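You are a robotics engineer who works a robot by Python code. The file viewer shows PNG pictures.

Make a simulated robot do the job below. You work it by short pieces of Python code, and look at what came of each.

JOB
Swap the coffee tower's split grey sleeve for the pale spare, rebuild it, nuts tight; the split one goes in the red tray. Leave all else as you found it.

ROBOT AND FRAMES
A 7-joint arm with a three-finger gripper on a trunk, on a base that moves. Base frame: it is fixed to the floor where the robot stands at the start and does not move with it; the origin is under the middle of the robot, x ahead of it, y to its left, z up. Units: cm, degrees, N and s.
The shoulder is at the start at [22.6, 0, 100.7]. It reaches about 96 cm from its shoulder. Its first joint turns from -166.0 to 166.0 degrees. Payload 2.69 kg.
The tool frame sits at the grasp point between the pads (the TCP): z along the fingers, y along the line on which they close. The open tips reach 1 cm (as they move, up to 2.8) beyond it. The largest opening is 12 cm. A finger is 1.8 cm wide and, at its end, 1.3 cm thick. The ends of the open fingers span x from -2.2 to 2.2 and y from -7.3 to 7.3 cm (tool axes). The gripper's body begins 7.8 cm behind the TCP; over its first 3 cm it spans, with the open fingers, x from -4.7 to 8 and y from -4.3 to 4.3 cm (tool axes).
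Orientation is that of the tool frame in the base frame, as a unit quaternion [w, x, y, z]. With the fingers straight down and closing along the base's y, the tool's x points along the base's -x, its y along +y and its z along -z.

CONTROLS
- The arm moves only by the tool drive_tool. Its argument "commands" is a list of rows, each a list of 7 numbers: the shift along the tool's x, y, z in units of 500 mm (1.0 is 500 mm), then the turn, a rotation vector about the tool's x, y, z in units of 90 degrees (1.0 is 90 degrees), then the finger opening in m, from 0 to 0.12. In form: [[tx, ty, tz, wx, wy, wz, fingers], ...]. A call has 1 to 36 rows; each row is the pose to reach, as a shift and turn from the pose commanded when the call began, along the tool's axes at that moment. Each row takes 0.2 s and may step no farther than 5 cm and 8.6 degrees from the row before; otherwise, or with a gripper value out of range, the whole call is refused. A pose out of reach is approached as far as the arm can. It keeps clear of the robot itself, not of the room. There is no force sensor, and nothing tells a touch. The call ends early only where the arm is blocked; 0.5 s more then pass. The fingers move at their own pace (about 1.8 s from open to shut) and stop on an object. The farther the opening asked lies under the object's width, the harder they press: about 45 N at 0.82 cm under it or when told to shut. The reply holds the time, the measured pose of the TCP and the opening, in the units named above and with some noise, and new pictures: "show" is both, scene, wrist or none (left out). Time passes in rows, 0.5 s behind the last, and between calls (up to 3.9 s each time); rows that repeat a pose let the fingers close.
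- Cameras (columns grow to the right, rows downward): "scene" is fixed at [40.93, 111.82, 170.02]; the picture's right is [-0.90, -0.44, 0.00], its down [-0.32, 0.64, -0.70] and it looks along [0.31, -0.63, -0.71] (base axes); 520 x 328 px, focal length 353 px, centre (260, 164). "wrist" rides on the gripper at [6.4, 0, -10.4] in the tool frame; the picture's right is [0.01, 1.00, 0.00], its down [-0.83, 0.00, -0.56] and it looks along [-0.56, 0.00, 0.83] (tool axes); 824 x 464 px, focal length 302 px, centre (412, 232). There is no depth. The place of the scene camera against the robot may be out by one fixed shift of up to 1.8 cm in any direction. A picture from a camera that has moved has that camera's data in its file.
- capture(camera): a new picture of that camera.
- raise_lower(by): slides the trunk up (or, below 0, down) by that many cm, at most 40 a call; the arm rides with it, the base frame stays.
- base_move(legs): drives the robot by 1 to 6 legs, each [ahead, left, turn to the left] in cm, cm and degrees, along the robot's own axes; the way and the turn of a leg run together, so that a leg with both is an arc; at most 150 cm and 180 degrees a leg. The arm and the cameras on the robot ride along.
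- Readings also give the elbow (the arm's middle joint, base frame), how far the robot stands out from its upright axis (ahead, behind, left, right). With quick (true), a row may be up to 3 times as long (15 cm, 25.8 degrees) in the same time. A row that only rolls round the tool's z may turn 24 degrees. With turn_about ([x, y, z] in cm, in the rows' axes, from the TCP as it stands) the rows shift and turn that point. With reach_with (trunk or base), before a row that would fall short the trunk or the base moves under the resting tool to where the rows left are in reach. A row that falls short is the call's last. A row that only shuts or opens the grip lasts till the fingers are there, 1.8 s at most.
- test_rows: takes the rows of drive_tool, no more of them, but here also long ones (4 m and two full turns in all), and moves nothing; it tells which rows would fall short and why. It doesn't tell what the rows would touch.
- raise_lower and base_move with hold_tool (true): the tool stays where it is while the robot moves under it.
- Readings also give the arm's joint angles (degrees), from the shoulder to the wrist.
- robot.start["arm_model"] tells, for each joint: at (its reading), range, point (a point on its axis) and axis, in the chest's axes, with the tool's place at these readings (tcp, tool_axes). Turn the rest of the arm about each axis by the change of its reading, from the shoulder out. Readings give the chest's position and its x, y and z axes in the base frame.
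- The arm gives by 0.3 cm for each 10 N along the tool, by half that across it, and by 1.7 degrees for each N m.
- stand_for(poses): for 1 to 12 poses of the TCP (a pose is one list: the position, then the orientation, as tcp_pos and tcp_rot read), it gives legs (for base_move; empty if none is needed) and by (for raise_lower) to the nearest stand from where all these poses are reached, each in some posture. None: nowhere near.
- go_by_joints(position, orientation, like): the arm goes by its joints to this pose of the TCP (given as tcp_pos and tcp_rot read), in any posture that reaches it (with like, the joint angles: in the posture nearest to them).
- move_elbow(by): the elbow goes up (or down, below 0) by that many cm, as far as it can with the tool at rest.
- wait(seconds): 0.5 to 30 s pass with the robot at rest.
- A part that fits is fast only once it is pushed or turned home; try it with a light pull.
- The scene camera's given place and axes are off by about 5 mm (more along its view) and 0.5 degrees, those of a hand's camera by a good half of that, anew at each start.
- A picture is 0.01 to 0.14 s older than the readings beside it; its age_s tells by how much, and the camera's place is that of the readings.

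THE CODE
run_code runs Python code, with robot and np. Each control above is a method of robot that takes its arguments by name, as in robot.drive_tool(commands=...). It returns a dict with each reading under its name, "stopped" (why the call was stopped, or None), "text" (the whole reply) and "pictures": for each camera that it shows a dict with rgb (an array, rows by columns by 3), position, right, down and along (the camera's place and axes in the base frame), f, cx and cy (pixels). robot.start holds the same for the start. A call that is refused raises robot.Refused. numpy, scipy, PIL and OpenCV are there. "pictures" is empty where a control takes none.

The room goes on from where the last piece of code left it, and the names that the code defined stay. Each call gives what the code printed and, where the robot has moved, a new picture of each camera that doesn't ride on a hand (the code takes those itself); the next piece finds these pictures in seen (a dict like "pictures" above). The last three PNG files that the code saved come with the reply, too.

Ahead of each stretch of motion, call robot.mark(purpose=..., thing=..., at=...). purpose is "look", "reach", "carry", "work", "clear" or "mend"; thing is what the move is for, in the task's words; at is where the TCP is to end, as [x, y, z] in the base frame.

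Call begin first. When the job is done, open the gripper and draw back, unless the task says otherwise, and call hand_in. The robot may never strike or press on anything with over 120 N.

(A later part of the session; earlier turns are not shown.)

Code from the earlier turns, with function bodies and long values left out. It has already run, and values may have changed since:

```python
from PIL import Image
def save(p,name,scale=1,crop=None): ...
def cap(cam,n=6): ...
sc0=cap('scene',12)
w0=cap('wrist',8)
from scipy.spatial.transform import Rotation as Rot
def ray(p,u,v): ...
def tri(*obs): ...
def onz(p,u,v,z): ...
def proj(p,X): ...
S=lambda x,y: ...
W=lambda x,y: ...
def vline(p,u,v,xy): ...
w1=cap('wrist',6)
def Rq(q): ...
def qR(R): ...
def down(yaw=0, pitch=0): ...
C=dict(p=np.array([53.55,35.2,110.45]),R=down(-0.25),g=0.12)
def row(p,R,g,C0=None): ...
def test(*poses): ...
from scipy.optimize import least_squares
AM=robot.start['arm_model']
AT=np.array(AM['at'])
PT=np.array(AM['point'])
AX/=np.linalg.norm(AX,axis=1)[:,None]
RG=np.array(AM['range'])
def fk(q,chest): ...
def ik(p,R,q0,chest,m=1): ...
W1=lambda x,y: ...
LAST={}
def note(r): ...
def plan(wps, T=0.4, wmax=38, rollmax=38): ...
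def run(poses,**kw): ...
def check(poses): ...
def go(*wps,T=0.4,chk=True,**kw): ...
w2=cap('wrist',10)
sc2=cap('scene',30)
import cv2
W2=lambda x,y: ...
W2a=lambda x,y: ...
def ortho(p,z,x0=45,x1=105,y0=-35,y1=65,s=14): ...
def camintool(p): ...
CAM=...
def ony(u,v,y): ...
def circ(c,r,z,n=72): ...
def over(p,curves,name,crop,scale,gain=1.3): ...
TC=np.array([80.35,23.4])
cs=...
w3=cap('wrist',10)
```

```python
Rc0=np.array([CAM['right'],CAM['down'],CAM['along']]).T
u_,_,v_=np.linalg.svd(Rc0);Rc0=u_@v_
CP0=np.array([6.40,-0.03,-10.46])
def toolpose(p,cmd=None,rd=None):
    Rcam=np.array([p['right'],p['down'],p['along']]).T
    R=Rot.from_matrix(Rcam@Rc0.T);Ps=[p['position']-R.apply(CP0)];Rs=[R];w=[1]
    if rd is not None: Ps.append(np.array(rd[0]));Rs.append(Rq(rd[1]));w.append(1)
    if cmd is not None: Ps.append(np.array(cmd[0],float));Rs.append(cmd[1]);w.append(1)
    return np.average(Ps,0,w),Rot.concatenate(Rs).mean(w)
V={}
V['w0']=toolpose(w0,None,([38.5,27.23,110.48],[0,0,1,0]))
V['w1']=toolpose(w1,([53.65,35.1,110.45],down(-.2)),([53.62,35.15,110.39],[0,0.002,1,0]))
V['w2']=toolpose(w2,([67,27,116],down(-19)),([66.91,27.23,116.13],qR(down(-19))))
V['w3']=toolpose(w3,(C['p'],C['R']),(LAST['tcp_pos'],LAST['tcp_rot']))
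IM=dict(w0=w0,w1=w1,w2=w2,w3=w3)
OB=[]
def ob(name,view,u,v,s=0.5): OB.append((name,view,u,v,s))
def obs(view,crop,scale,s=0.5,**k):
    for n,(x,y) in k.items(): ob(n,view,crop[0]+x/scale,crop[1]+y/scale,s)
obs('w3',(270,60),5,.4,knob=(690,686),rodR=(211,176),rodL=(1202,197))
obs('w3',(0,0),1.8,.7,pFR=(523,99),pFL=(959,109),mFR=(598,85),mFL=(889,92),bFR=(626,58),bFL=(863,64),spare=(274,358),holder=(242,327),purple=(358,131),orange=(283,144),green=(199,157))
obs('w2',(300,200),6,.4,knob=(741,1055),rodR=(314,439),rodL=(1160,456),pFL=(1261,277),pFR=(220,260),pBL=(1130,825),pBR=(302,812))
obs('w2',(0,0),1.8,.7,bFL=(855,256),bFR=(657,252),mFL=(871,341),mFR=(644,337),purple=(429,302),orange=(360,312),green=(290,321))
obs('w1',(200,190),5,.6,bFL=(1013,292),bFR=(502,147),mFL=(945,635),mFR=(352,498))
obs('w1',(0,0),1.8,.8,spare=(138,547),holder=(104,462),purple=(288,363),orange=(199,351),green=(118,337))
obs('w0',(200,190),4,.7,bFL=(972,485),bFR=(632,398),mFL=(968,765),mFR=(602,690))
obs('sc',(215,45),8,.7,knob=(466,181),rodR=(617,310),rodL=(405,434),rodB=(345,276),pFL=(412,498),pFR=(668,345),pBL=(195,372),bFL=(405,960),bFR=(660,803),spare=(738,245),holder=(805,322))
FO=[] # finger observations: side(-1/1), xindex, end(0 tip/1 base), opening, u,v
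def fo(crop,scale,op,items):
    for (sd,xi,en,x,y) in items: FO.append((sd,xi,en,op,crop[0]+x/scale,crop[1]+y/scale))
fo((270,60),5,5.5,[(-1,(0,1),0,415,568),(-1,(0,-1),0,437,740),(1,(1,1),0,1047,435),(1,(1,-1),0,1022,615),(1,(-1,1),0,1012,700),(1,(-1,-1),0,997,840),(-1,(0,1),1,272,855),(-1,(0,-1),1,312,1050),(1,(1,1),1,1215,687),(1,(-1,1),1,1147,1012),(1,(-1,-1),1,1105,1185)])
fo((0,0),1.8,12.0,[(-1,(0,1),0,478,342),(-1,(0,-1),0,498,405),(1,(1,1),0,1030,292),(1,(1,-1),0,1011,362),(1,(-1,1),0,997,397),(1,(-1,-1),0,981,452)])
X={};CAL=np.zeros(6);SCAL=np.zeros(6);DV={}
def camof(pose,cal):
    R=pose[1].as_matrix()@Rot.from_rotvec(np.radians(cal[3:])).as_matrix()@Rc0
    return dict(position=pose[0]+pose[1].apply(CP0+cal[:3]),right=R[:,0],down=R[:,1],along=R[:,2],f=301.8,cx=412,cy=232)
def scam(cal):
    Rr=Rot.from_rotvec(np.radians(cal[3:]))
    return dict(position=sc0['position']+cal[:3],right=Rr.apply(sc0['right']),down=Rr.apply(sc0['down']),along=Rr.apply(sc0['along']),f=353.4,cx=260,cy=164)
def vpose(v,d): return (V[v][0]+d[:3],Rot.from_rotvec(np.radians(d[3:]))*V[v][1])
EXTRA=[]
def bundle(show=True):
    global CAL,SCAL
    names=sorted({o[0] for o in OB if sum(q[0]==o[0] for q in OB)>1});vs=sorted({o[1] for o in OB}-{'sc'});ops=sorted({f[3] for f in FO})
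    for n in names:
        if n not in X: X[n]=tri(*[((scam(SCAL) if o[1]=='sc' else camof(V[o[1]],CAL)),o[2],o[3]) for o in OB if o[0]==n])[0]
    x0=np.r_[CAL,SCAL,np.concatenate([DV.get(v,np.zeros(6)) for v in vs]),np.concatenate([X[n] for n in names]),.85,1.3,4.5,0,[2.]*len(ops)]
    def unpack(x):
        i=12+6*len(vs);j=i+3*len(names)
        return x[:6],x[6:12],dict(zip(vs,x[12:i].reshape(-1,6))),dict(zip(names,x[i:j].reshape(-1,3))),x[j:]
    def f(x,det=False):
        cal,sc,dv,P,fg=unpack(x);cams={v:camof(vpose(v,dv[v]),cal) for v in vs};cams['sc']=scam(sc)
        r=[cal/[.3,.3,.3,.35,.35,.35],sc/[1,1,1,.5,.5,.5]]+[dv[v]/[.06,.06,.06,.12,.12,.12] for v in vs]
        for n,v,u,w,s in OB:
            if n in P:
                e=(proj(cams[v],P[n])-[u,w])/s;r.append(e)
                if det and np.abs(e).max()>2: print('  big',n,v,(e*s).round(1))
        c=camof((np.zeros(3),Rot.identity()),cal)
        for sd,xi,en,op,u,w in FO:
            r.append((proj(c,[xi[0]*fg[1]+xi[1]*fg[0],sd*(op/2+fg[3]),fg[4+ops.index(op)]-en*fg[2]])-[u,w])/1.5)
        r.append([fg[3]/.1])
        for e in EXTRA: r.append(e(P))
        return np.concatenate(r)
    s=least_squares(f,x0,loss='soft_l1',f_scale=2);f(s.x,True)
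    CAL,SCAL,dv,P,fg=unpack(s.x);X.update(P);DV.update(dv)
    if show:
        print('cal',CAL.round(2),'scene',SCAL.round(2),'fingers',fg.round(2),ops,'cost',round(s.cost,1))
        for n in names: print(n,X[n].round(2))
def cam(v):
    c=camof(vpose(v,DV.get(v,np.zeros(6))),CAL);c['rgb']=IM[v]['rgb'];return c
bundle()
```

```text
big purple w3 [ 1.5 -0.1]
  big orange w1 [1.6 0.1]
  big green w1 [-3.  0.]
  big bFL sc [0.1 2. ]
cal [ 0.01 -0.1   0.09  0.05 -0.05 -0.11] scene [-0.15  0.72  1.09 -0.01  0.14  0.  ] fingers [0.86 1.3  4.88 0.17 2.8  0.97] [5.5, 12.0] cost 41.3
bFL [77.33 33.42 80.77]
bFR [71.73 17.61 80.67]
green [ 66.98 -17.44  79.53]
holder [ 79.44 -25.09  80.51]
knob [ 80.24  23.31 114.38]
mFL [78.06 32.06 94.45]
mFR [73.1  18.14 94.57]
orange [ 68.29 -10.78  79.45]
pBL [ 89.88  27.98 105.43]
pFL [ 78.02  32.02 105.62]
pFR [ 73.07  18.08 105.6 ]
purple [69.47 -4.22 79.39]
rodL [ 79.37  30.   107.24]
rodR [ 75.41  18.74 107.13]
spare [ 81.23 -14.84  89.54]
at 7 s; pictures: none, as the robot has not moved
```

```python
TC=X['knob'][:2]
cs=[circ(TC,.85,114.38),circ(TC,.85,112.4),circ(TC,4.3,112.4),circ(TC,4.2,111.8),circ(TC,3.8,105.6),circ(TC,2.8,105.6),circ(TC,.9,104.3),circ(X['rodR'],1.35,106.9),circ(X['rodR'],1.35,105.6),circ(X['rodL'],1.35,106.9)]
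over(cam('w2'),cs,'a.png',(320,220,530,400),6)
over(cam('w3'),cs,'b.png',(270,50,560,270),5)
for z in (117,117.5,118,118.5,119): print(z,robot.test_rows(commands=[row([80.24,23.31,z],down(-19),.02)])['text'])
test(([80.24,23.31,117.5],down(-19)),([82,38,117],down(-19)),([82,50,105],down(-19)),([81.5,50.5,83],down(-19)))
```

```text
117 every row is in reach
117.5 every row is in reach
118 every row is in reach
118.5 every row is in reach
119 would fall short: row 1 (row 1: joint 2, 6 at its end (1 is at the shoulder); short by 0.6 cm and 0.0 degrees; no clear posture reaches the last pose from here; it does with the base 10.0 cm ahead and 0.0 to the left; it does with the tool turned by [13.0, 7.0, 0.0] degrees about the base axes; with reach_with the robot looks for a place from which the rows are in reach)
every row is in reach
at 7 s; pictures: scene, a.png, b.png
```

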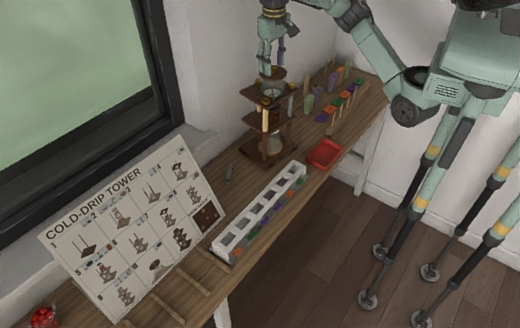

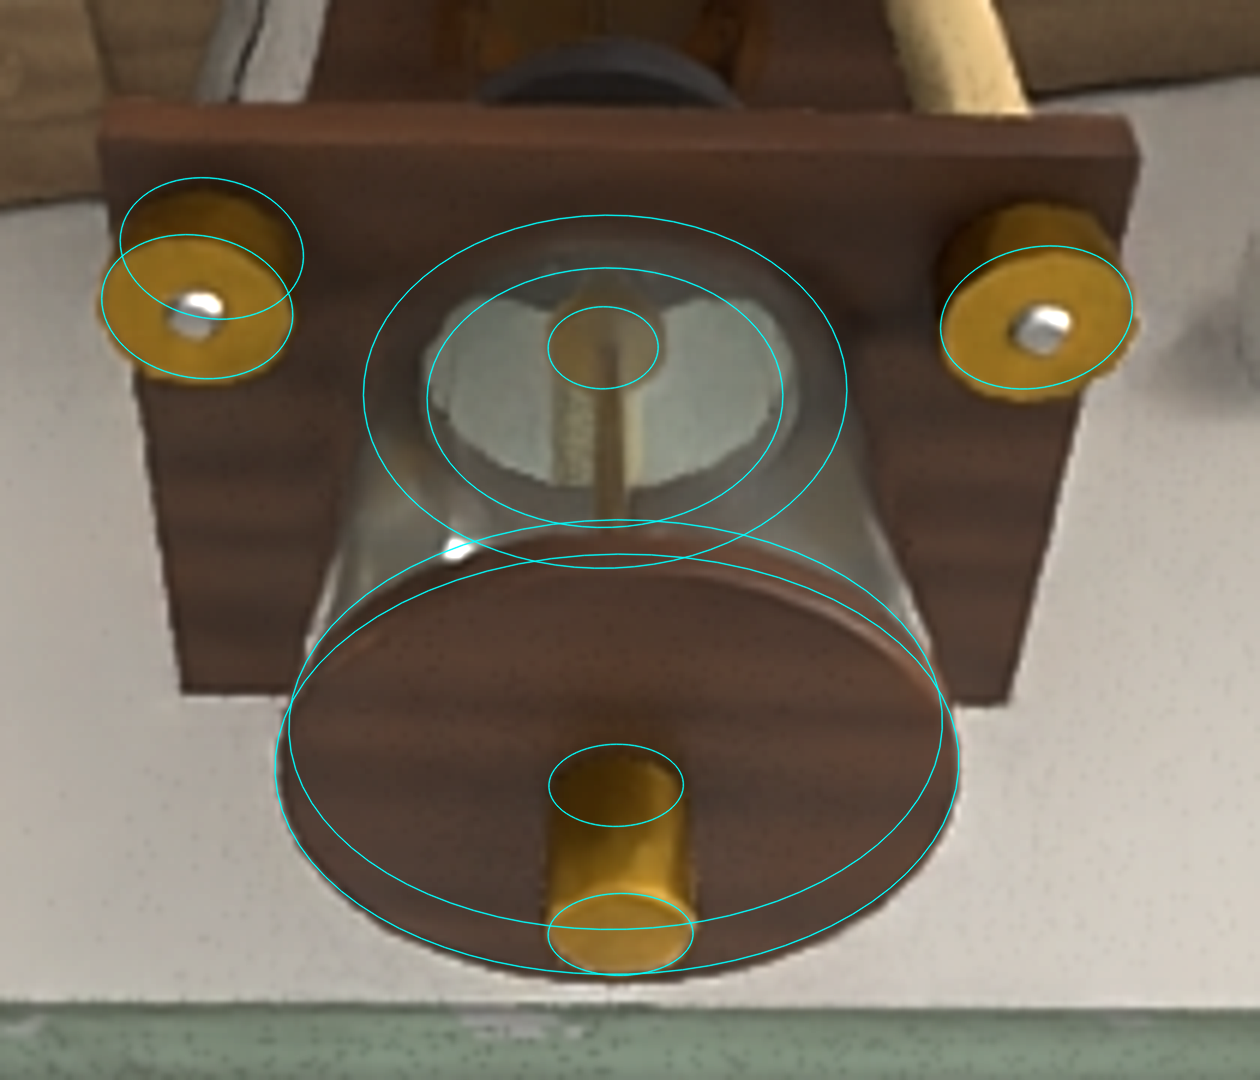

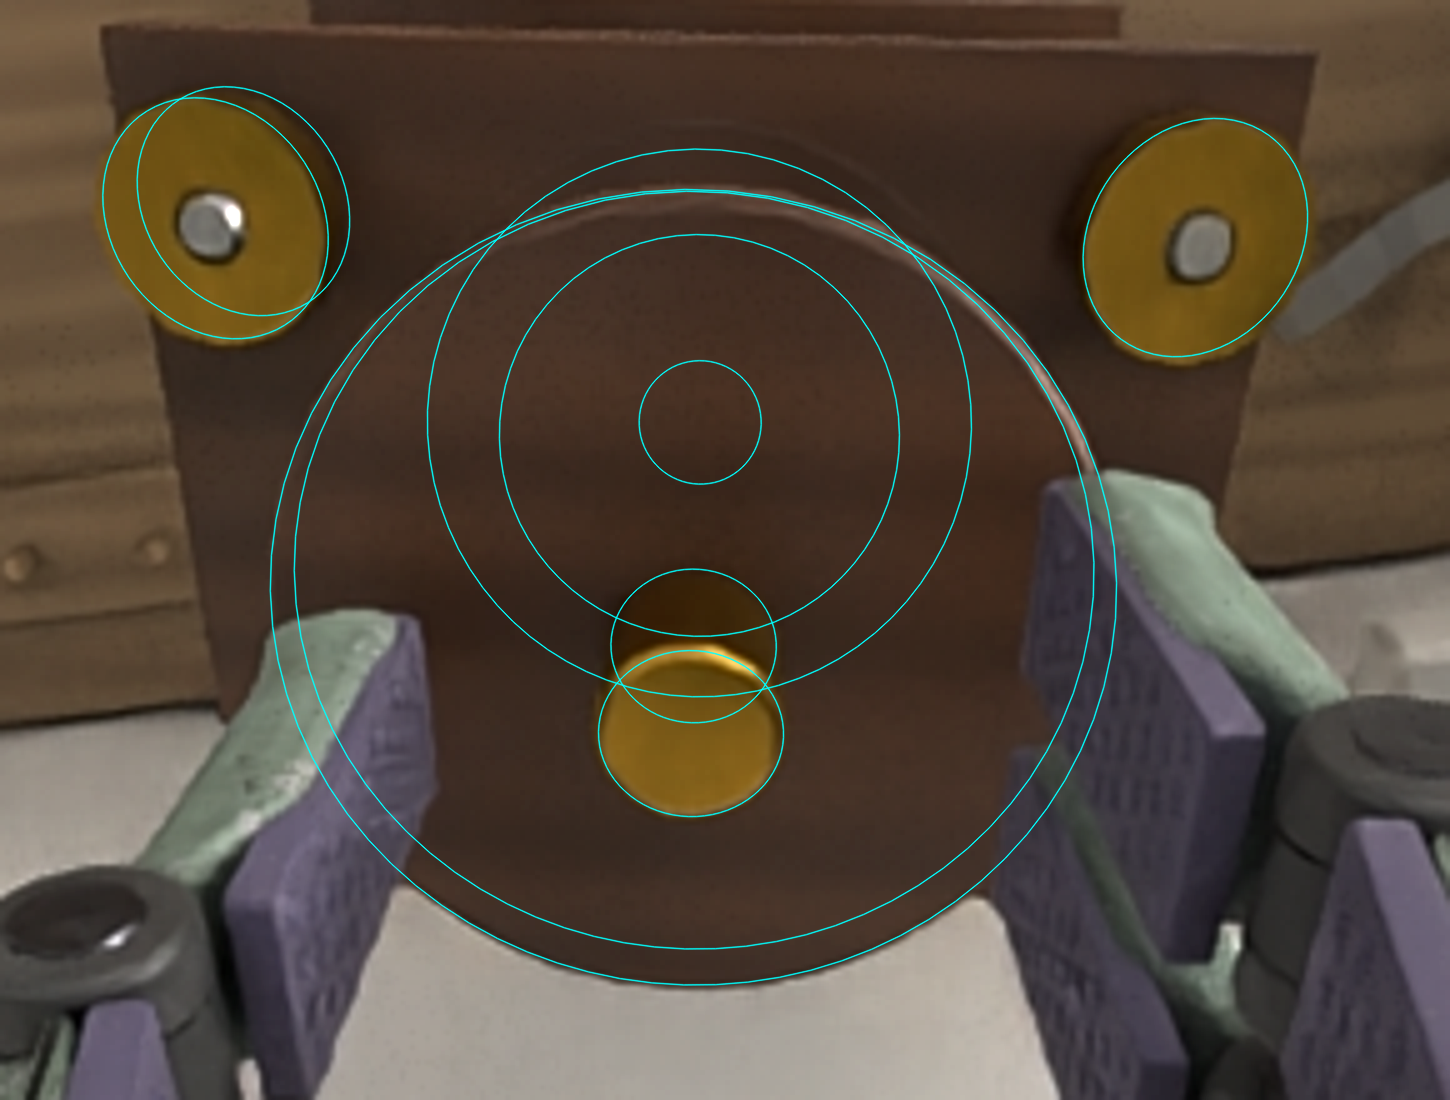

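```python
def grip(g,n=1):
    return run([(C['p'],C['R'],g)]*n)
def snap(name,n=8):
    p=cap('wrist',n);IM[name]=p;V[name]=toolpose(p,(C['p'].copy(),C['R']),(LAST['tcp_pos'],LAST['tcp_rot']));return cam(name)
go(dict(p=[80.24,23.31,115.65],g=0.03,v=3))
grip(0.008)
robot.mark(purpose='carry',thing="lid",at=[81.8,50.6,84])
go(dict(p=[80.24,23.31,118.2],v=3.5))
c=snap('w4');save(c,'a.png',1.8)
s_=cap('scene',12);save(s_,'b.png',10,(225,35,325,125))
```

```text
t 8.0 stop None tcp [80.3, 23.34, 115.72] err [0.06 0.03 0.07] [-0.3  0.2  0.1] grip 2.98 q [30.7, 119.3, -64.3, 85.2, -59.7, 114.9, -93.3] elb [65.67, -4.98, 122.74] trunk 0.0
t 9.0 stop None tcp [80.3, 23.32, 115.72] err [0.06 0.01 0.07] [-0.3  0.3  0.1] grip 1.7 q [30.7, 119.3, -64.2, 85.2, -59.7, 114.9, -93.3] elb [65.6, -5.11, 122.54] trunk 0.0
t 10.5 stop None tcp [80.24, 23.29, 118.19] err [ 0.   -0.02 -0.01] [-0.2  0.3  0.4] grip 1.7 q [30.4, 123.4, -65.6, 81.0, -57.0, 115.4, -95.9] elb [64.46, -4.34, 124.78] trunk 0.0
at 11 s; pictures: scene, a.png, b.png
```

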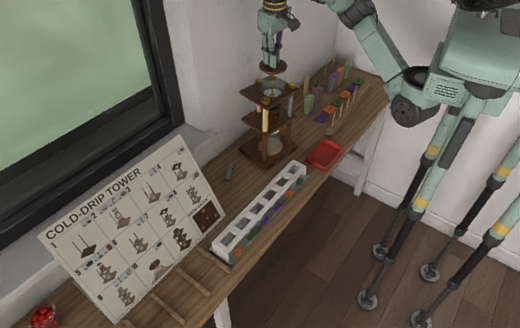

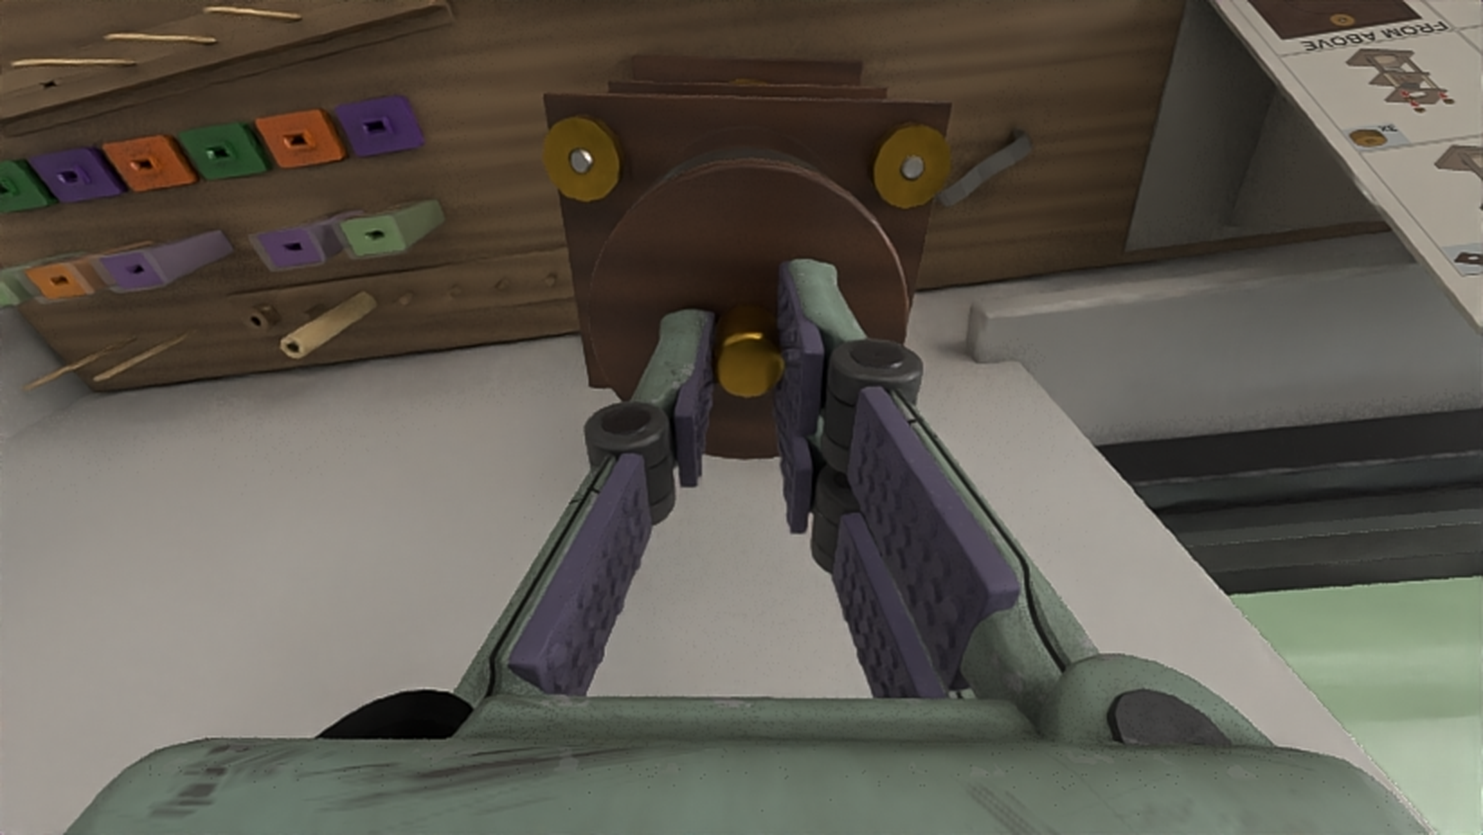

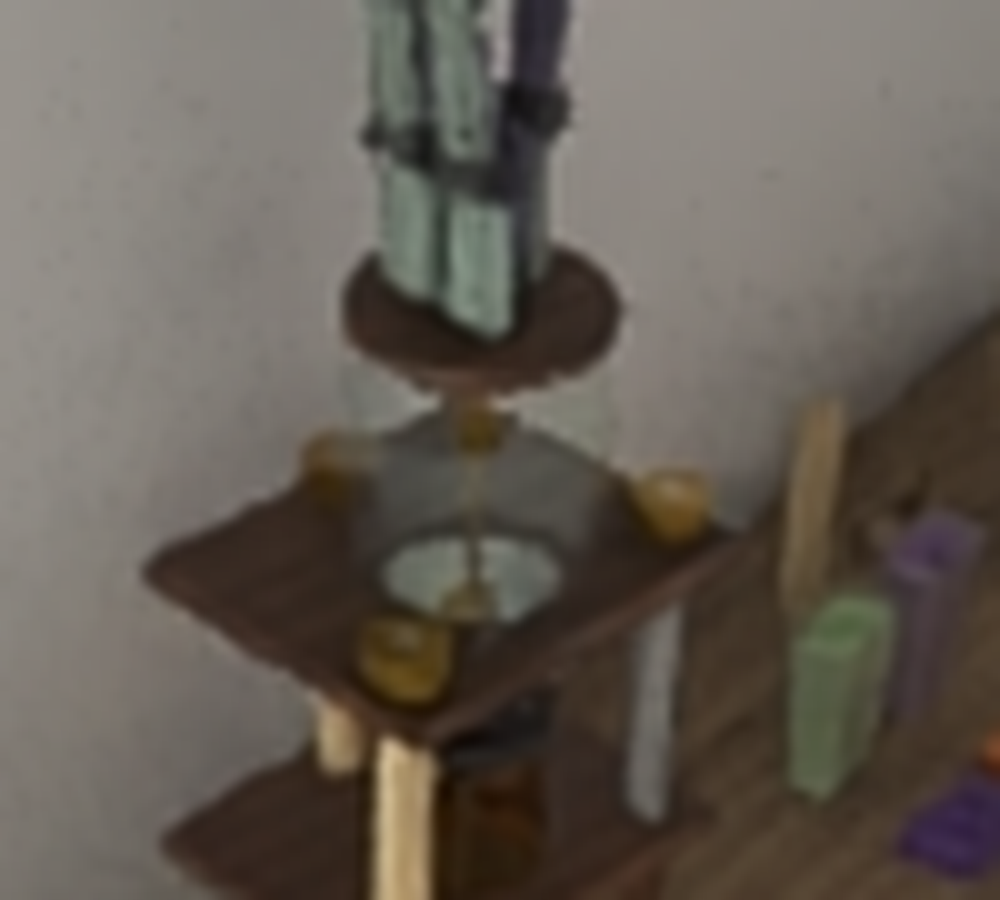

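```python
obs('w3',(0,0),1.8,.7,stand=(1135,257),tcorner=(77,400),sill=(978,316))
obs('w4',(0,0),1.8,.7,stand=(1126,249),tcorner=(92,391),sill=(970,303),rodR=(579,160),rodL=(912,168),pFR=(544,94),pFL=(951,103),spare=(292,346),holder=(258,318),purple=(376,126),orange=(300,139),green=(217,152),pBR=(589,386))
obs('w1',(0,0),1.8,.8,stand=(898,590),card=(965,462),mouldb=(668,288))
obs('w2',(0,0),1.8,.8,card=(1143,193),mouldb=(755,77))
obs('w0',(200,190),4,.8,stand=(1287,715),card=(1428,508),mouldb=(897,222))
bundle()
TY=np.radians(-11.3);EV=np.array([np.cos(TY),np.sin(TY),0]);EU=np.array([-np.sin(TY),np.cos(TY),0])
def vu(v,u,z=0): return v*EV+u*EU+[0,0,z]
def tovu(p): return np.array([p[0]*EV[0]+p[1]*EV[1],p[0]*EU[0]+p[1]*EU[1]]).round(2)
def ortho2(p,z,v0=48,v1=92,u0=-10,u1=80,s=16):
    us=u1-np.arange(int((u1-u0)*s))/s;vs=v1-np.arange(int((v1-v0)*s))/s
    A,B=np.meshgrid(vs,us,indexing='ij');P=A.reshape(-1,1)*EV+B.reshape(-1,1)*EU+[0,0,z]
    uv=proj(p,P).reshape(*A.shape,2).astype(np.float32)
    im=np.clip(cv2.remap(p['rgb'],uv[...,0]-.5,uv[...,1]-.5,cv2.INTER_CUBIC)*1.6,0,255).astype(np.uint8)
    for x in range(int(np.ceil(v0/5))*5,int(v1)+1,5):
        r=int((v1-x)*s);im[r:r+1,::4]=(0,255,255);cv2.putText(im,str(x),(2,r-2),0,.45,(255,255,0),1)
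    for y in range(int(np.ceil(u0/5))*5,int(u1)+1,5):
        c=int((u1-y)*s);im[::4,c:c+1]=(0,255,255);cv2.putText(im,str(y),(c+2,12),0,.45,(255,255,0),1)
    return im
save(np.vstack([ortho2(cam('w2'),78.8),ortho2(cam('w4'),78.8)]),'a.png')
for n in X: print(n,tovu(X[n]),end='; ')
```

```text
big purple w3 [ 1.7 -0.1]
  big orange w1 [1.8 0.1]
  big green w1 [-4.   0.1]
  big bFL sc [0.1 1.9]
cal [ 0.03 -0.09  0.09  0.07 -0.14 -0.06] scene [-0.15  0.64  1.06 -0.02  0.12 -0.02] fingers [0.86 1.3  4.87 0.17 2.79 0.96] [5.5, 12.0] cost 49.1
bFL [77.32 33.36 80.87]
bFR [71.72 17.59 80.76]
card [79.92 56.5  79.84]
green [ 66.93 -17.52  79.64]
holder [ 79.39 -25.05  80.6 ]
knob [ 80.18  23.29 114.43]
mFL [78.04 32.02 94.53]
mFR [73.07 18.12 94.64]
mouldb [62.43 29.27 79.84]
orange [ 68.27 -10.73  79.54]
pBL [ 89.83  27.94 105.48]
pBR [ 84.62  13.89 105.6 ]
pFL [ 77.98  31.99 105.67]
pFR [ 73.04  18.06 105.65]
purple [69.44 -4.2  79.48]
rodL [ 79.33  29.97 107.29]
rodR [ 75.36  18.73 107.19]
sill [89.43 33.85 99.18]
spare [ 81.17 -14.82  89.64]
stand [98.89 53.31 79.47]
tcorner [ 81.94 -65.64  68.82]
bFL [69.29 47.87]; bFR [66.88 31.3 ]; green [69.07 -4.07]; holder [82.76 -9.  ]; knob [74.06 38.55]; mFL [70.25 46.69]; mFR [68.1  32.09]; orange [69.04  2.86]; pBL [82.62 45.  ]; pFL [70.2  46.65]; pFR [68.08 32.02]; purple [68.92  9.49]; rodL [71.92 44.93]; rodR [70.23 33.13]; spare [82.5   1.37]; card [67.3  71.06]; mouldb [55.48 40.93]; pBR [80.26 30.2 ]; sill [81.06 50.72]; stand [86.53 71.65]; tcorner [ 93.22 -48.31];
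at 11 s; pictures: a.png
```

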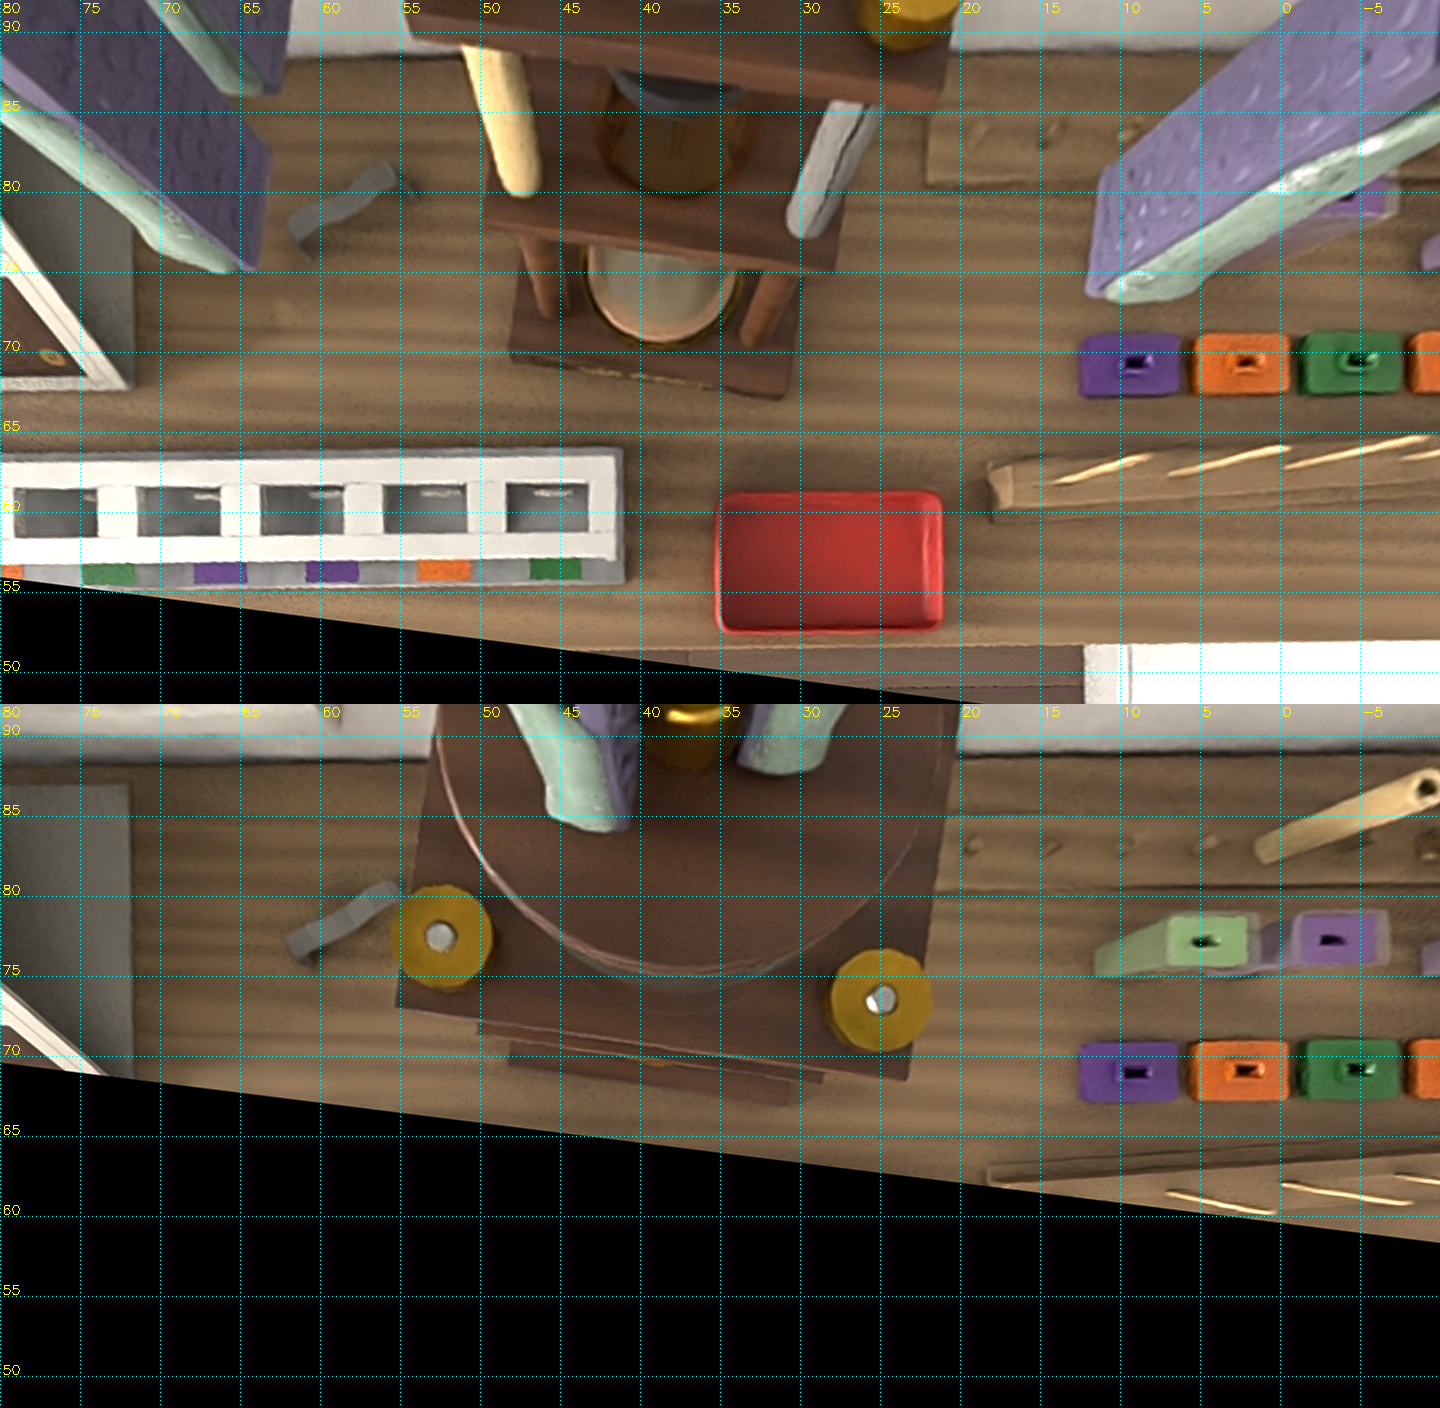

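```python
for nm,a,b,c_ in [('s1top',(250,350),(390,240),(207,11)),('s2top',(135,335),(299,258),(108,38)),('s3top',(20,323),(218,277),(15,63)),('s1bot',(325,308),(444,214),(299,15))]:
    P,e=tri((cam('w1'),a[0]/1.8,a[1]/1.8),(cam('w2'),b[0]/1.8,b[1]/1.8),(cam('w4'),c_[0]/1.8,c_[1]/1.8));print(nm,P,tovu(P),e)
P,e=tri((cam('w3'),359/1.8,241/1.8),(cam('w0'),200+108/4,190+555/4));print('green',P,tovu(P),e)
P,e=tri((cam('w1'),760/1.8,652/1.8),(cam('w2'),957/1.8,465/1.8),(cam('w4'),975/1.8,303/1.8));print('sill',P,tovu(P),e)
P,e=tri((cam('w2'),1350/1.8,572/1.8),(scam(SCAL),25+928/6,125+55/6));print('card top',P,tovu(P),e)
def sccam(p):
    c=scam(SCAL);c['rgb']=p['rgb'];return c
def sph(c,P,r):
    d=np.array(P)-c['position'];d/=np.linalg.norm(d);a=np.cross(d,[0,0,1]);a/=np.linalg.norm(a);b=np.cross(d,a);t=np.linspace(0,2*np.pi,50)[:,None]
    return P+r*(np.cos(t)*a+np.sin(t)*b)
c=sccam(sc0);_,_,pts=fk(AT,np.array([12.53,0,100.71]))
cv_=[sph(c,pts[i],5) for i in (3,4,5,6)]+[pts[2:]]+[sph(c,pts[5]+AX[5]*k,1) for k in(-6,6)]
over(c,cv_,'a.png',(350,0,520,160),7)
c=sccam(sc2);_,_,pts=fk(np.array([28.7,117.7,-51.8,103.2,-50.3,115.4,-67.8]),np.array([27.5,8.05,103.5]))
over(c,[sph(c,pts[i],5) for i in (3,4,5,6)]+[pts[2:]],'b.png',(270,0,450,130),7)
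```

```text
s1top [63.32  0.77 89.27] [61.94 13.16] [1.78, 1.83, 3.56]
s2top [62.37 -6.35 88.92] [62.41  5.99] [1.55, 1.7, 3.18]
s3top [ 61.54 -12.96  88.94] [62.89 -0.65] [1.31, 1.65, 2.91]
s1bot [63.29  1.25 82.22] [61.82 13.63] [1.81, 1.86, 3.65]
green [76.05 -5.2  86.24] [75.59  9.8 ] [0.11, 0.11]
sill [94.02 36.79 90.52] [84.99 54.5 ] [0.07, 0.15, 0.12]
card top [ 95.    53.97 105.41] [82.58 71.54] [0.12, 0.12]
at 11 s; pictures: a.png, b.png
```

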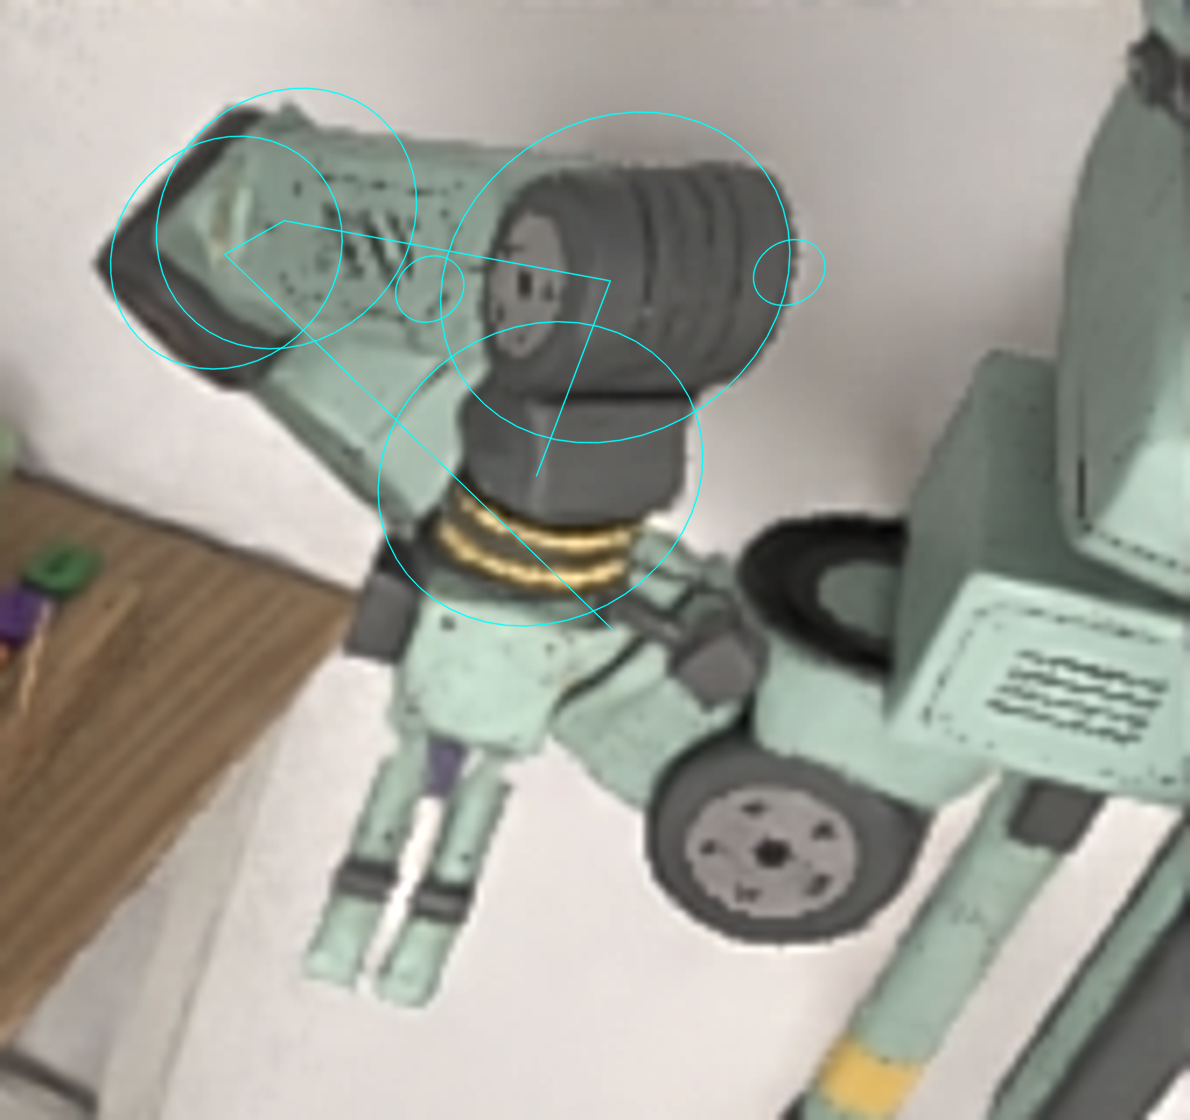

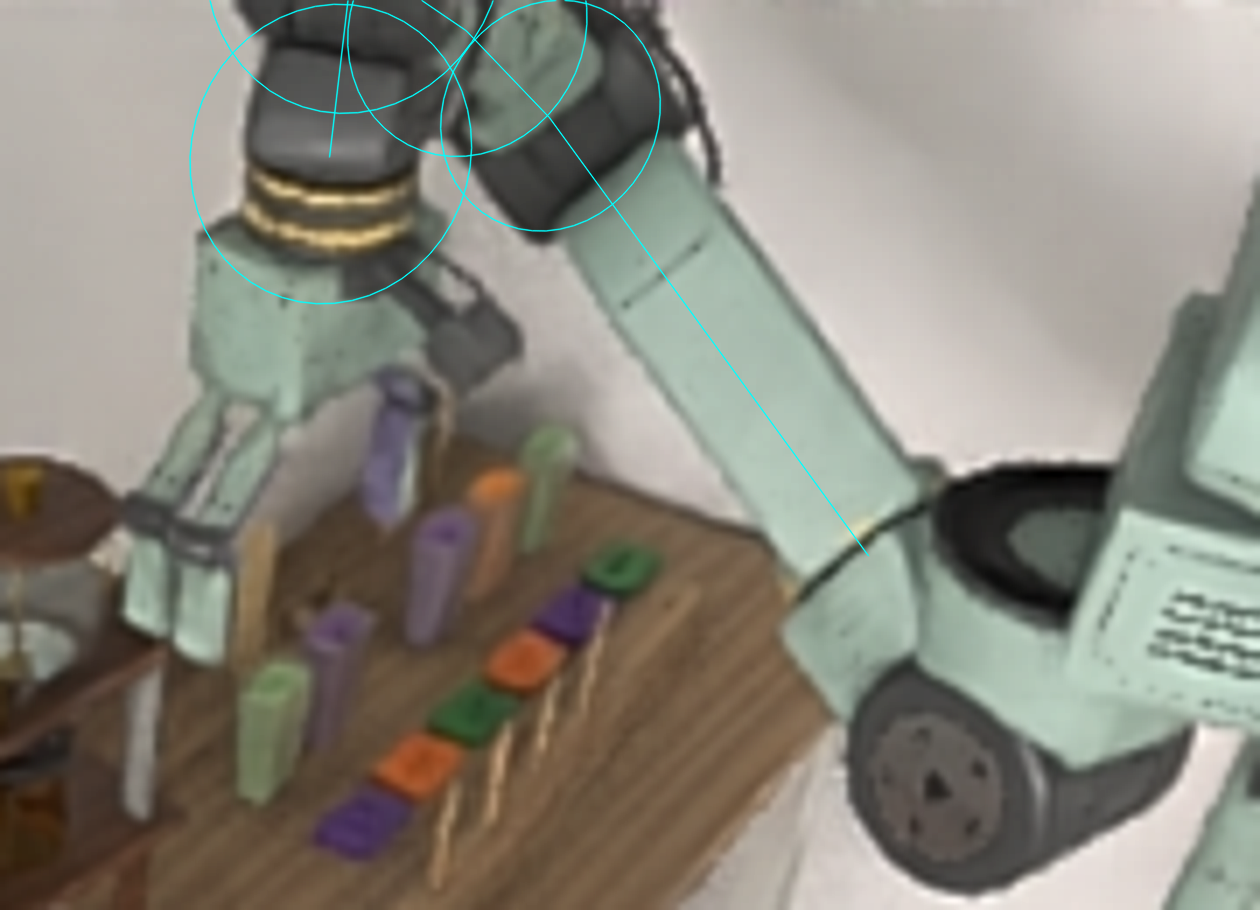

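```python
def jac(q,chest,Rb=None):
    R=np.eye(3);t=np.zeros(3);pts=[];ax=[]
    for i in range(7):
        pts.append(R@PT[i]+t+chest);ax.append(R@AX[i])
        Ri=Rot.from_rotvec(AX[i]*np.radians(q[i]-AT[i])).as_matrix()
        t=t+R@(PT[i]-Ri@PT[i]);R=R@Ri
    p=R@np.array(AM['tcp'])+t+chest;pts=np.array(pts);ax=np.array(ax)
    return p,Rot.from_matrix(R@np.array(AM['tool_axes']).T),pts,np.r_[np.cross(ax,p-pts).T,ax.T*30]
LO=RG[:,0]-.5;HI=RG[:,1]+.5
def step(q,p,R,chest):
    for it in range(6):
        a,b,pts,J=jac(q,chest);e=np.r_[p-a,(R*b.inv()).as_rotvec()*30]
        if np.linalg.norm(e)<.03:break
        free=np.ones(7,bool);dq=np.zeros(7)
        for k in range(3):
            Jf=J[:,free];ee=e-J[:,~free]@dq[~free];dq[free]=Jf.T@np.linalg.solve(Jf@Jf.T+np.eye(6)*.5,ee)
            qn=q+np.degrees(dq);bad=free&((qn>HI)|(qn<LO))
            if not bad.any():break
            dq[bad]=np.radians(np.clip(qn,LO,HI)-q)[bad];free&=~bad
        q=np.clip(q+np.degrees(dq),LO,HI)
    return q,pts,np.linalg.norm(e)
TYAW=-19.5;TF=np.array([np.cos(np.radians(TYAW)),np.sin(np.radians(TYAW)),0]);TL=np.array([-TF[1],TF[0],0])
def dtower(P,tank):
    d=P-np.r_[TC,0];a=d@TF;b=d@TL;z=P[:,2]
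    D=np.sqrt(np.maximum(0,np.abs(a-1.1)-6.2)**2+np.maximum(0,np.abs(b)-7.5)**2+np.maximum(0,z-107.3)**2)
    if tank: D=np.minimum(D,np.hypot(np.maximum(0,np.hypot(a,b)-4.3),np.maximum(0,z-112)))
    return D
def sim(q,chest,wps,tank=True,pr=True):
    q=np.array(q,float);p,R,_=fk(q,chest);out=[]
    for p2,R2 in wps:
        p2=np.array(p2,float);rv=(R.inv()*R2).as_rotvec();n=int(max(np.linalg.norm(p2-p)/2,np.degrees(np.linalg.norm(rv))/6))+1;dm=99;em=0
        for i in range(1,n+1):
            q,pts,e=step(q,p+(p2-p)*i/n,R*Rot.from_rotvec(rv*i/n),chest);em=max(em,e)
            s=np.linspace(0,1,12)[:,None];P=np.r_[pts[1]+s*(pts[3]-pts[1]),pts[3]+s*(pts[5]-pts[3])]
            dm=min(dm,dtower(P,tank).min())
        if pr: print('   ',p2.round(1),'q',q.round(0),'elb',pts[3].round(0),'dist',round(dm,1),'wall',round(88.7-max(pts[3]@EV,pts[5]@EV),1),'err',round(em,2))
        p,R=p2,R2
    return q
CH=lambda x,y:np.array([x+12.55,y-.1,103.5])
sim([8.7,117.2,-50.3,112.3,-47.0,110.6,-58.2],CH(15,8.15),[([67,27,116],down(-19)),([80.3,23.5,116.4],down(-19))])
qn=LAST['joint angles']
for b in [(15,8.15),(8,20),(8,28),(8,34)]:
    print(b);q=np.array(qn)
    p=fk(q,CH(*b))[0]
    sim(q,CH(*b),[(np.r_[vu(70,66)[:2],116],down(-19)),(vu(70,66,83.3),down(-19)),(vu(70,60,114),down(-19)),([80.2,23.3,114],down(-19)),(vu(71,55,114),down(-19)),(vu(71,55,86),down(-19))])
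```

```text
[ 67.  27. 116.] q [ 29. 117. -52. 103. -51. 115. -68.] elb [ 66.  -5. 122.] dist 19.4 wall 23.2 err 0.0
    [ 80.3  23.5 116.4] q [ 31. 120. -64.  84. -60. 116. -93.] elb [ 65.  -5. 123.] dist 22.5 wall 14.6 err 0.0
(15, 8.15)
    [ 81.6  51.  116. ] q [ -26.  123.  -95.   31.  -68.  116. -100.] elb [ 63.  25. 123.] dist 15.6 wall 18.7 err 0.03
    [81.6 51.  83.3] q [  -8.  102. -101.   74.  -75.   83.  -81.] elb [ 72.  16. 110.] dist 1.8 wall 18.7 err 0.01
    [ 80.4  45.1 114. ] q [ -6. 124. -87.  59. -61. 109. -90.] elb [ 67.  15. 124.] dist 1.7 wall 18.7 err 0.0
    [ 80.2  23.3 114. ] q [ 34. 122. -68.  88. -56. 109. -95.] elb [ 64.  -6. 124.] dist 16.5 wall 14.6 err 0.0
    [ 80.4  40.  114. ] q [  5. 124. -81.  69. -59. 109. -89.] elb [ 67.   9. 124.] dist 17.3 wall 17.7 err 0.0
    [80.4 40.  86. ] q [ 11. 106. -96.  95. -75.  83. -79.] elb [ 72.   5. 113.] dist 0.0 wall 17.7 err 0.0
(8, 20)
    [ 81.6  51.  116. ] q [  -7.  122.  -87.   42.  -69.  116. -107.] elb [ 60.  27. 123.] dist 18.7 wall 18.7 err 0.0
    [81.6 51.  83.3] q [  8.  99. -96.  80. -80.  86. -91.] elb [ 66.  18. 109.] dist 4.9 wall 18.7 err 0.0
    [ 80.4  45.1 114. ] q [  10.  122.  -81.   62.  -65.  112. -101.] elb [ 61.  18. 123.] dist 5.3 wall 18.7 err 0.0
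    [ 80.2  23.3 114. ] q [  42.  119.  -70.   78.  -63.  113. -114.] elb [ 56.   2. 122.] dist 17.9 wall 14.6 err 0.0
    [ 80.4  40.  114. ] q [  18.  122.  -78.   68.  -63.  111. -103.] elb [ 60.  14. 123.] dist 18.2 wall 17.7 err 0.0
    [80.4 40.  86. ] q [ 26. 102. -92.  94. -78.  87. -93.] elb [ 64.   8. 111.] dist 3.1 wall 17.7 err 0.0
(8, 28)
    [ 81.6  51.  116. ] q [  10.  122.  -79.   57.  -67.  115. -105.] elb [ 61.  26. 123.] dist 18.7 wall 18.7 err 0.0
    [81.6 51.  83.3] q [ 20.  98. -93.  89. -82.  87. -92.] elb [ 65.  19. 108.] dist 5.4 wall 18.7 err 0.0
    [ 80.4  45.1 114. ] q [  23.  120.  -75.   71.  -64.  112. -104.] elb [ 60.  19. 122.] dist 5.7 wall 18.7 err 0.0
    [ 80.2  23.3 114. ] q [  50.  116.  -67.   78.  -66.  116. -122.] elb [ 53.   6. 121.] dist 18.0 wall 14.6 err 0.0
    [ 80.4  40.  114. ] q [  30.  120.  -73.   75.  -63.  112. -107.] elb [ 59.  15. 122.] dist 18.4 wall 17.7 err 0.0
    [80.4 40.  86. ] q [ 37. 100. -89. 100. -80.  89. -98.] elb [ 61.   9. 110.] dist 3.4 wall 17.7 err 0.0
(8, 34)
    [ 81.6  51.  116. ] q [  20.  121.  -75.   64.  -66.  115. -107.] elb [ 60.  27. 123.] dist 19.2 wall 18.7 err 0.0
    [81.6 51.  83.3] q [ 29.  97. -92.  95. -83.  88. -95.] elb [ 64.  20. 108.] dist 6.5 wall 18.7 err 0.0
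    [ 80.4  45.1 114. ] q [  31.  119.  -72.   75.  -64.  113. -107.] elb [ 59.  21. 122.] dist 6.6 wall 18.7 err 0.0
    [ 80.2  23.3 114. ] q [  55.  117.  -68.   76.  -67.  116. -130.] elb [ 51.  10. 121.] dist 18.5 wall 14.6 err 0.0
    [ 80.4  40.  114. ] q [  39.  120.  -72.   77.  -62.  112. -112.] elb [ 56.  17. 123.] dist 19.4 wall 17.7 err 0.0
    [80.4 40.  86. ] q [  45.  100.  -89.  102.  -80.   89. -103.] elb [ 58.  11. 110.] dist 3.9 wall 17.7 err 0.0
at 11 s; pictures: none, as the robot has not moved
```

```python
LIDP=vu(69.5,66.2);TANKP=vu(69.4,57.0)
def hi(p,z): return np.r_[p[:2],z]
for b in [(0,36),(4,36),(0,44),(4,44),(8,44),(4,52),(10,52)]:
    print(b);q=np.array(qn);ch=CH(15,8.15)
    # carry first to the left, then shift the base under the held tool
    q=sim(q,ch,[(hi(vu(70,52),116),down(-19))],pr=False);p,R,_=fk(q,ch)
    for s_ in np.linspace(0,1,20): q,_,e=step(q,p,R,ch+(CH(*b)-ch)*s_)
    sim(q,CH(*b),[(hi(LIDP,108),down(-19)),(hi(LIDP,83.3),down(-19)),(hi(vu(70,60),114),down(-19)),([80.2,23.3,115],down(-19)),(hi(TANKP,115),down(-19)),(hi(TANKP,86),down(-19))])
```

```text
(0, 36)
    [ 81.1  51.3 108. ] q [  17.  116.  -85.   57.  -71.  108. -117.] elb [ 55.  30. 119.] dist 20.8 wall 19.2 err 0.0
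    [81.1 51.3 83.3] q [  24.   98.  -95.   77.  -81.   87. -108.] elb [ 57.  25. 108.] dist 10.7 wall 19.2 err 0.0
    [ 80.4  45.1 114. ] q [  21.  120.  -82.   52.  -69.  114. -124.] elb [ 53.  28. 122.] dist 10.7 wall 18.7 err 0.0
    [ 80.2  23.3 115. ] q [  40.  120.  -81.   48.  -71.  116. -147.] elb [ 48.  19. 122.] dist 21.3 wall 14.6 err 0.0
    [ 79.2  42.3 115. ] q [  26.  122.  -81.   56.  -67.  114. -124.] elb [ 51.  25. 123.] dist 21.7 wall 19.3 err 0.0
    [79.2 42.3 86. ] q [  37.  101.  -93.   86.  -79.   88. -112.] elb [ 53.  17. 110.] dist 7.1 wall 19.3 err 0.0
(4, 36)
    [ 81.1  51.3 108. ] q [  23.  116.  -80.   69.  -68.  107. -109.] elb [ 58.  27. 120.] dist 18.4 wall 19.2 err 0.0
    [81.1 51.3 83.3] q [  28.   98.  -94.   88.  -82.   87. -102.] elb [ 60.  22. 108.] dist 8.9 wall 19.2 err 0.0
    [ 80.4  45.1 114. ] q [  29.  120.  -77.   66.  -66.  113. -116.] elb [ 55.  24. 122.] dist 8.9 wall 18.7 err 0.0
    [ 80.2  23.3 115. ] q [  49.  119.  -75.   62.  -69.  116. -139.] elb [ 49.  15. 122.] dist 20.5 wall 14.6 err 0.0
    [ 79.2  42.3 115. ] q [  34.  122.  -76.   68.  -63.  113. -117.] elb [ 53.  22. 123.] dist 21.4 wall 19.3 err 0.0
    [79.2 42.3 86. ] q [  42.  101.  -91.   96.  -79.   88. -107.] elb [ 55.  15. 110.] dist 6.4 wall 19.3 err 0.0
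(0, 44)
    [ 81.1  51.3 108. ] q [  27.  116.  -84.   62.  -69.  107. -122.] elb [ 53.  32. 120.] dist 22.6 wall 19.2 err 0.03
    [81.1 51.3 83.3] q [  33.   99.  -95.   82.  -81.   86. -114.] elb [ 54.  27. 109.] dist 12.2 wall 19.2 err 0.0
    [ 80.4  45.1 114. ] q [  31.  120.  -82.   55.  -68.  113. -130.] elb [ 51.  31. 122.] dist 12.3 wall 18.7 err 0.0
    [ 80.2  23.3 115. ] q [  41.  121.  -88.   37.  -72.  116. -160.] elb [ 48.  26. 122.] dist 21.7 wall 14.6 err 0.0
    [ 79.2  42.3 115. ] q [  35.  123.  -83.   57.  -64.  112. -132.] elb [ 49.  29. 123.] dist 21.9 wall 19.3 err 0.0
    [79.2 42.3 86. ] q [  45.  103.  -95.   87.  -77.   86. -120.] elb [ 50.  21. 111.] dist 8.0 wall 19.3 err 0.0
(4, 44)
    [ 81.1  51.3 108. ] q [  34.  116.  -79.   74.  -67.  106. -115.] elb [ 55.  29. 120.] dist 20.5 wall 19.2 err 0.0
    [81.1 51.3 83.3] q [  38.   99.  -94.   92.  -81.   86. -108.] elb [ 57.  25. 109.] dist 10.6 wall 19.2 err 0.0
    [ 80.4  45.1 114. ] q [  39.  120.  -76.   68.  -65.  112. -123.] elb [ 53.  27. 122.] dist 10.7 wall 18.7 err 0.0
    [ 80.2  23.3 115. ] q [  53.  120.  -79.   54.  -71.  116. -152.] elb [ 48.  21. 122.] dist 21.3 wall 14.6 err 0.0
    [ 79.2  42.3 115. ] q [  43.  122.  -76.   69.  -62.  112. -126.] elb [ 51.  26. 123.] dist 21.7 wall 19.3 err 0.0
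    [79.2 42.3 86. ] q [  51.  102.  -92.   97.  -78.   87. -115.] elb [ 52.  19. 111.] dist 7.4 wall 19.3 err 0.0
(8, 44)
    [ 81.1  51.3 108. ] q [  39.  117.  -76.   84.  -64.  105. -110.] elb [ 57.  26. 120.] dist 18.8 wall 19.2 err 0.0
    [81.1 51.3 83.3] q [  42.  100.  -93.  101.  -81.   85. -103.] elb [ 59.  23. 109.] dist 9.2 wall 19.2 err 0.0
    [ 80.4  45.1 114. ] q [  45.  121.  -72.   78.  -62.  112. -117.] elb [ 54.  25. 123.] dist 9.3 wall 18.7 err 0.0
    [ 80.2  23.3 115. ] q [  61.  119.  -73.   66.  -68.  116. -146.] elb [ 48.  18. 122.] dist 20.9 wall 14.6 err 0.0
    [ 79.2  42.3 115. ] q [  50.  123.  -72.   79.  -59.  111. -121.] elb [ 52.  23. 124.] dist 21.6 wall 19.3 err 0.0
    [79.2 42.3 86. ] q [  55.  103.  -91.  106.  -78.   86. -111.] elb [ 53.  17. 111.] dist 7.0 wall 19.3 err 0.0
(4, 52)
    [ 81.1  51.3 108. ] q [  43.  117.  -79.   75.  -66.  106. -123.] elb [ 52.  33. 120.] dist 23.1 wall 19.2 err 0.0
    [81.1 51.3 83.3] q [  47.   99.  -94.   93.  -81.   86. -116.] elb [ 53.  28. 109.] dist 12.8 wall 19.2 err 0.0
    [ 80.4  45.1 114. ] q [  46.  121.  -77.   67.  -65.  112. -132.] elb [ 50.  32. 123.] dist 12.8 wall 18.7 err 0.0
    [ 80.2  23.3 115. ] q [  51.  121.  -86.   39.  -72.  116. -167.] elb [ 49.  30. 122.] dist 21.7 wall 14.6 err 0.0
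    [ 79.2  42.3 115. ] q [  51.  124.  -79.   67.  -61.  111. -136.] elb [ 48.  31. 124.] dist 22.0 wall 19.3 err 0.0
    [79.2 42.3 86. ] q [  58.  104.  -94.   95.  -76.   85. -125.] elb [ 48.  24. 112.] dist 8.6 wall 19.3 err 0.0
(10, 52)
    [ 81.1  51.3 108. ] q [  52.  117.  -74.   90.  -62.  105. -116.] elb [ 55.  29. 121.] dist 21.2 wall 19.2 err 0.0
    [81.1 51.3 83.3] q [  54.  100.  -93.  107.  -81.   84. -109.] elb [ 56.  25. 110.] dist 11.0 wall 19.2 err 0.0
    [ 80.4  45.1 114. ] q [  57.  121.  -70.   82.  -60.  111. -125.] elb [ 52.  28. 123.] dist 11.2 wall 18.7 err 0.0
    [ 80.2  23.3 115. ] q [  66.  119.  -75.   61.  -69.  116. -158.] elb [ 48.  25. 122.] dist 21.5 wall 14.6 err 0.0
    [ 79.2  42.3 115. ] q [  62.  123.  -71.   82.  -58.  111. -129.] elb [ 50.  27. 124.] dist 21.8 wall 19.3 err 0.0
    [79.2 42.3 86. ] q [  66.  103.  -91.  108.  -78.   86. -120.] elb [ 50.  21. 112.] dist 8.0 wall 19.3 err 0.0
at 11 s; pictures: none, as the robot has not moved
```

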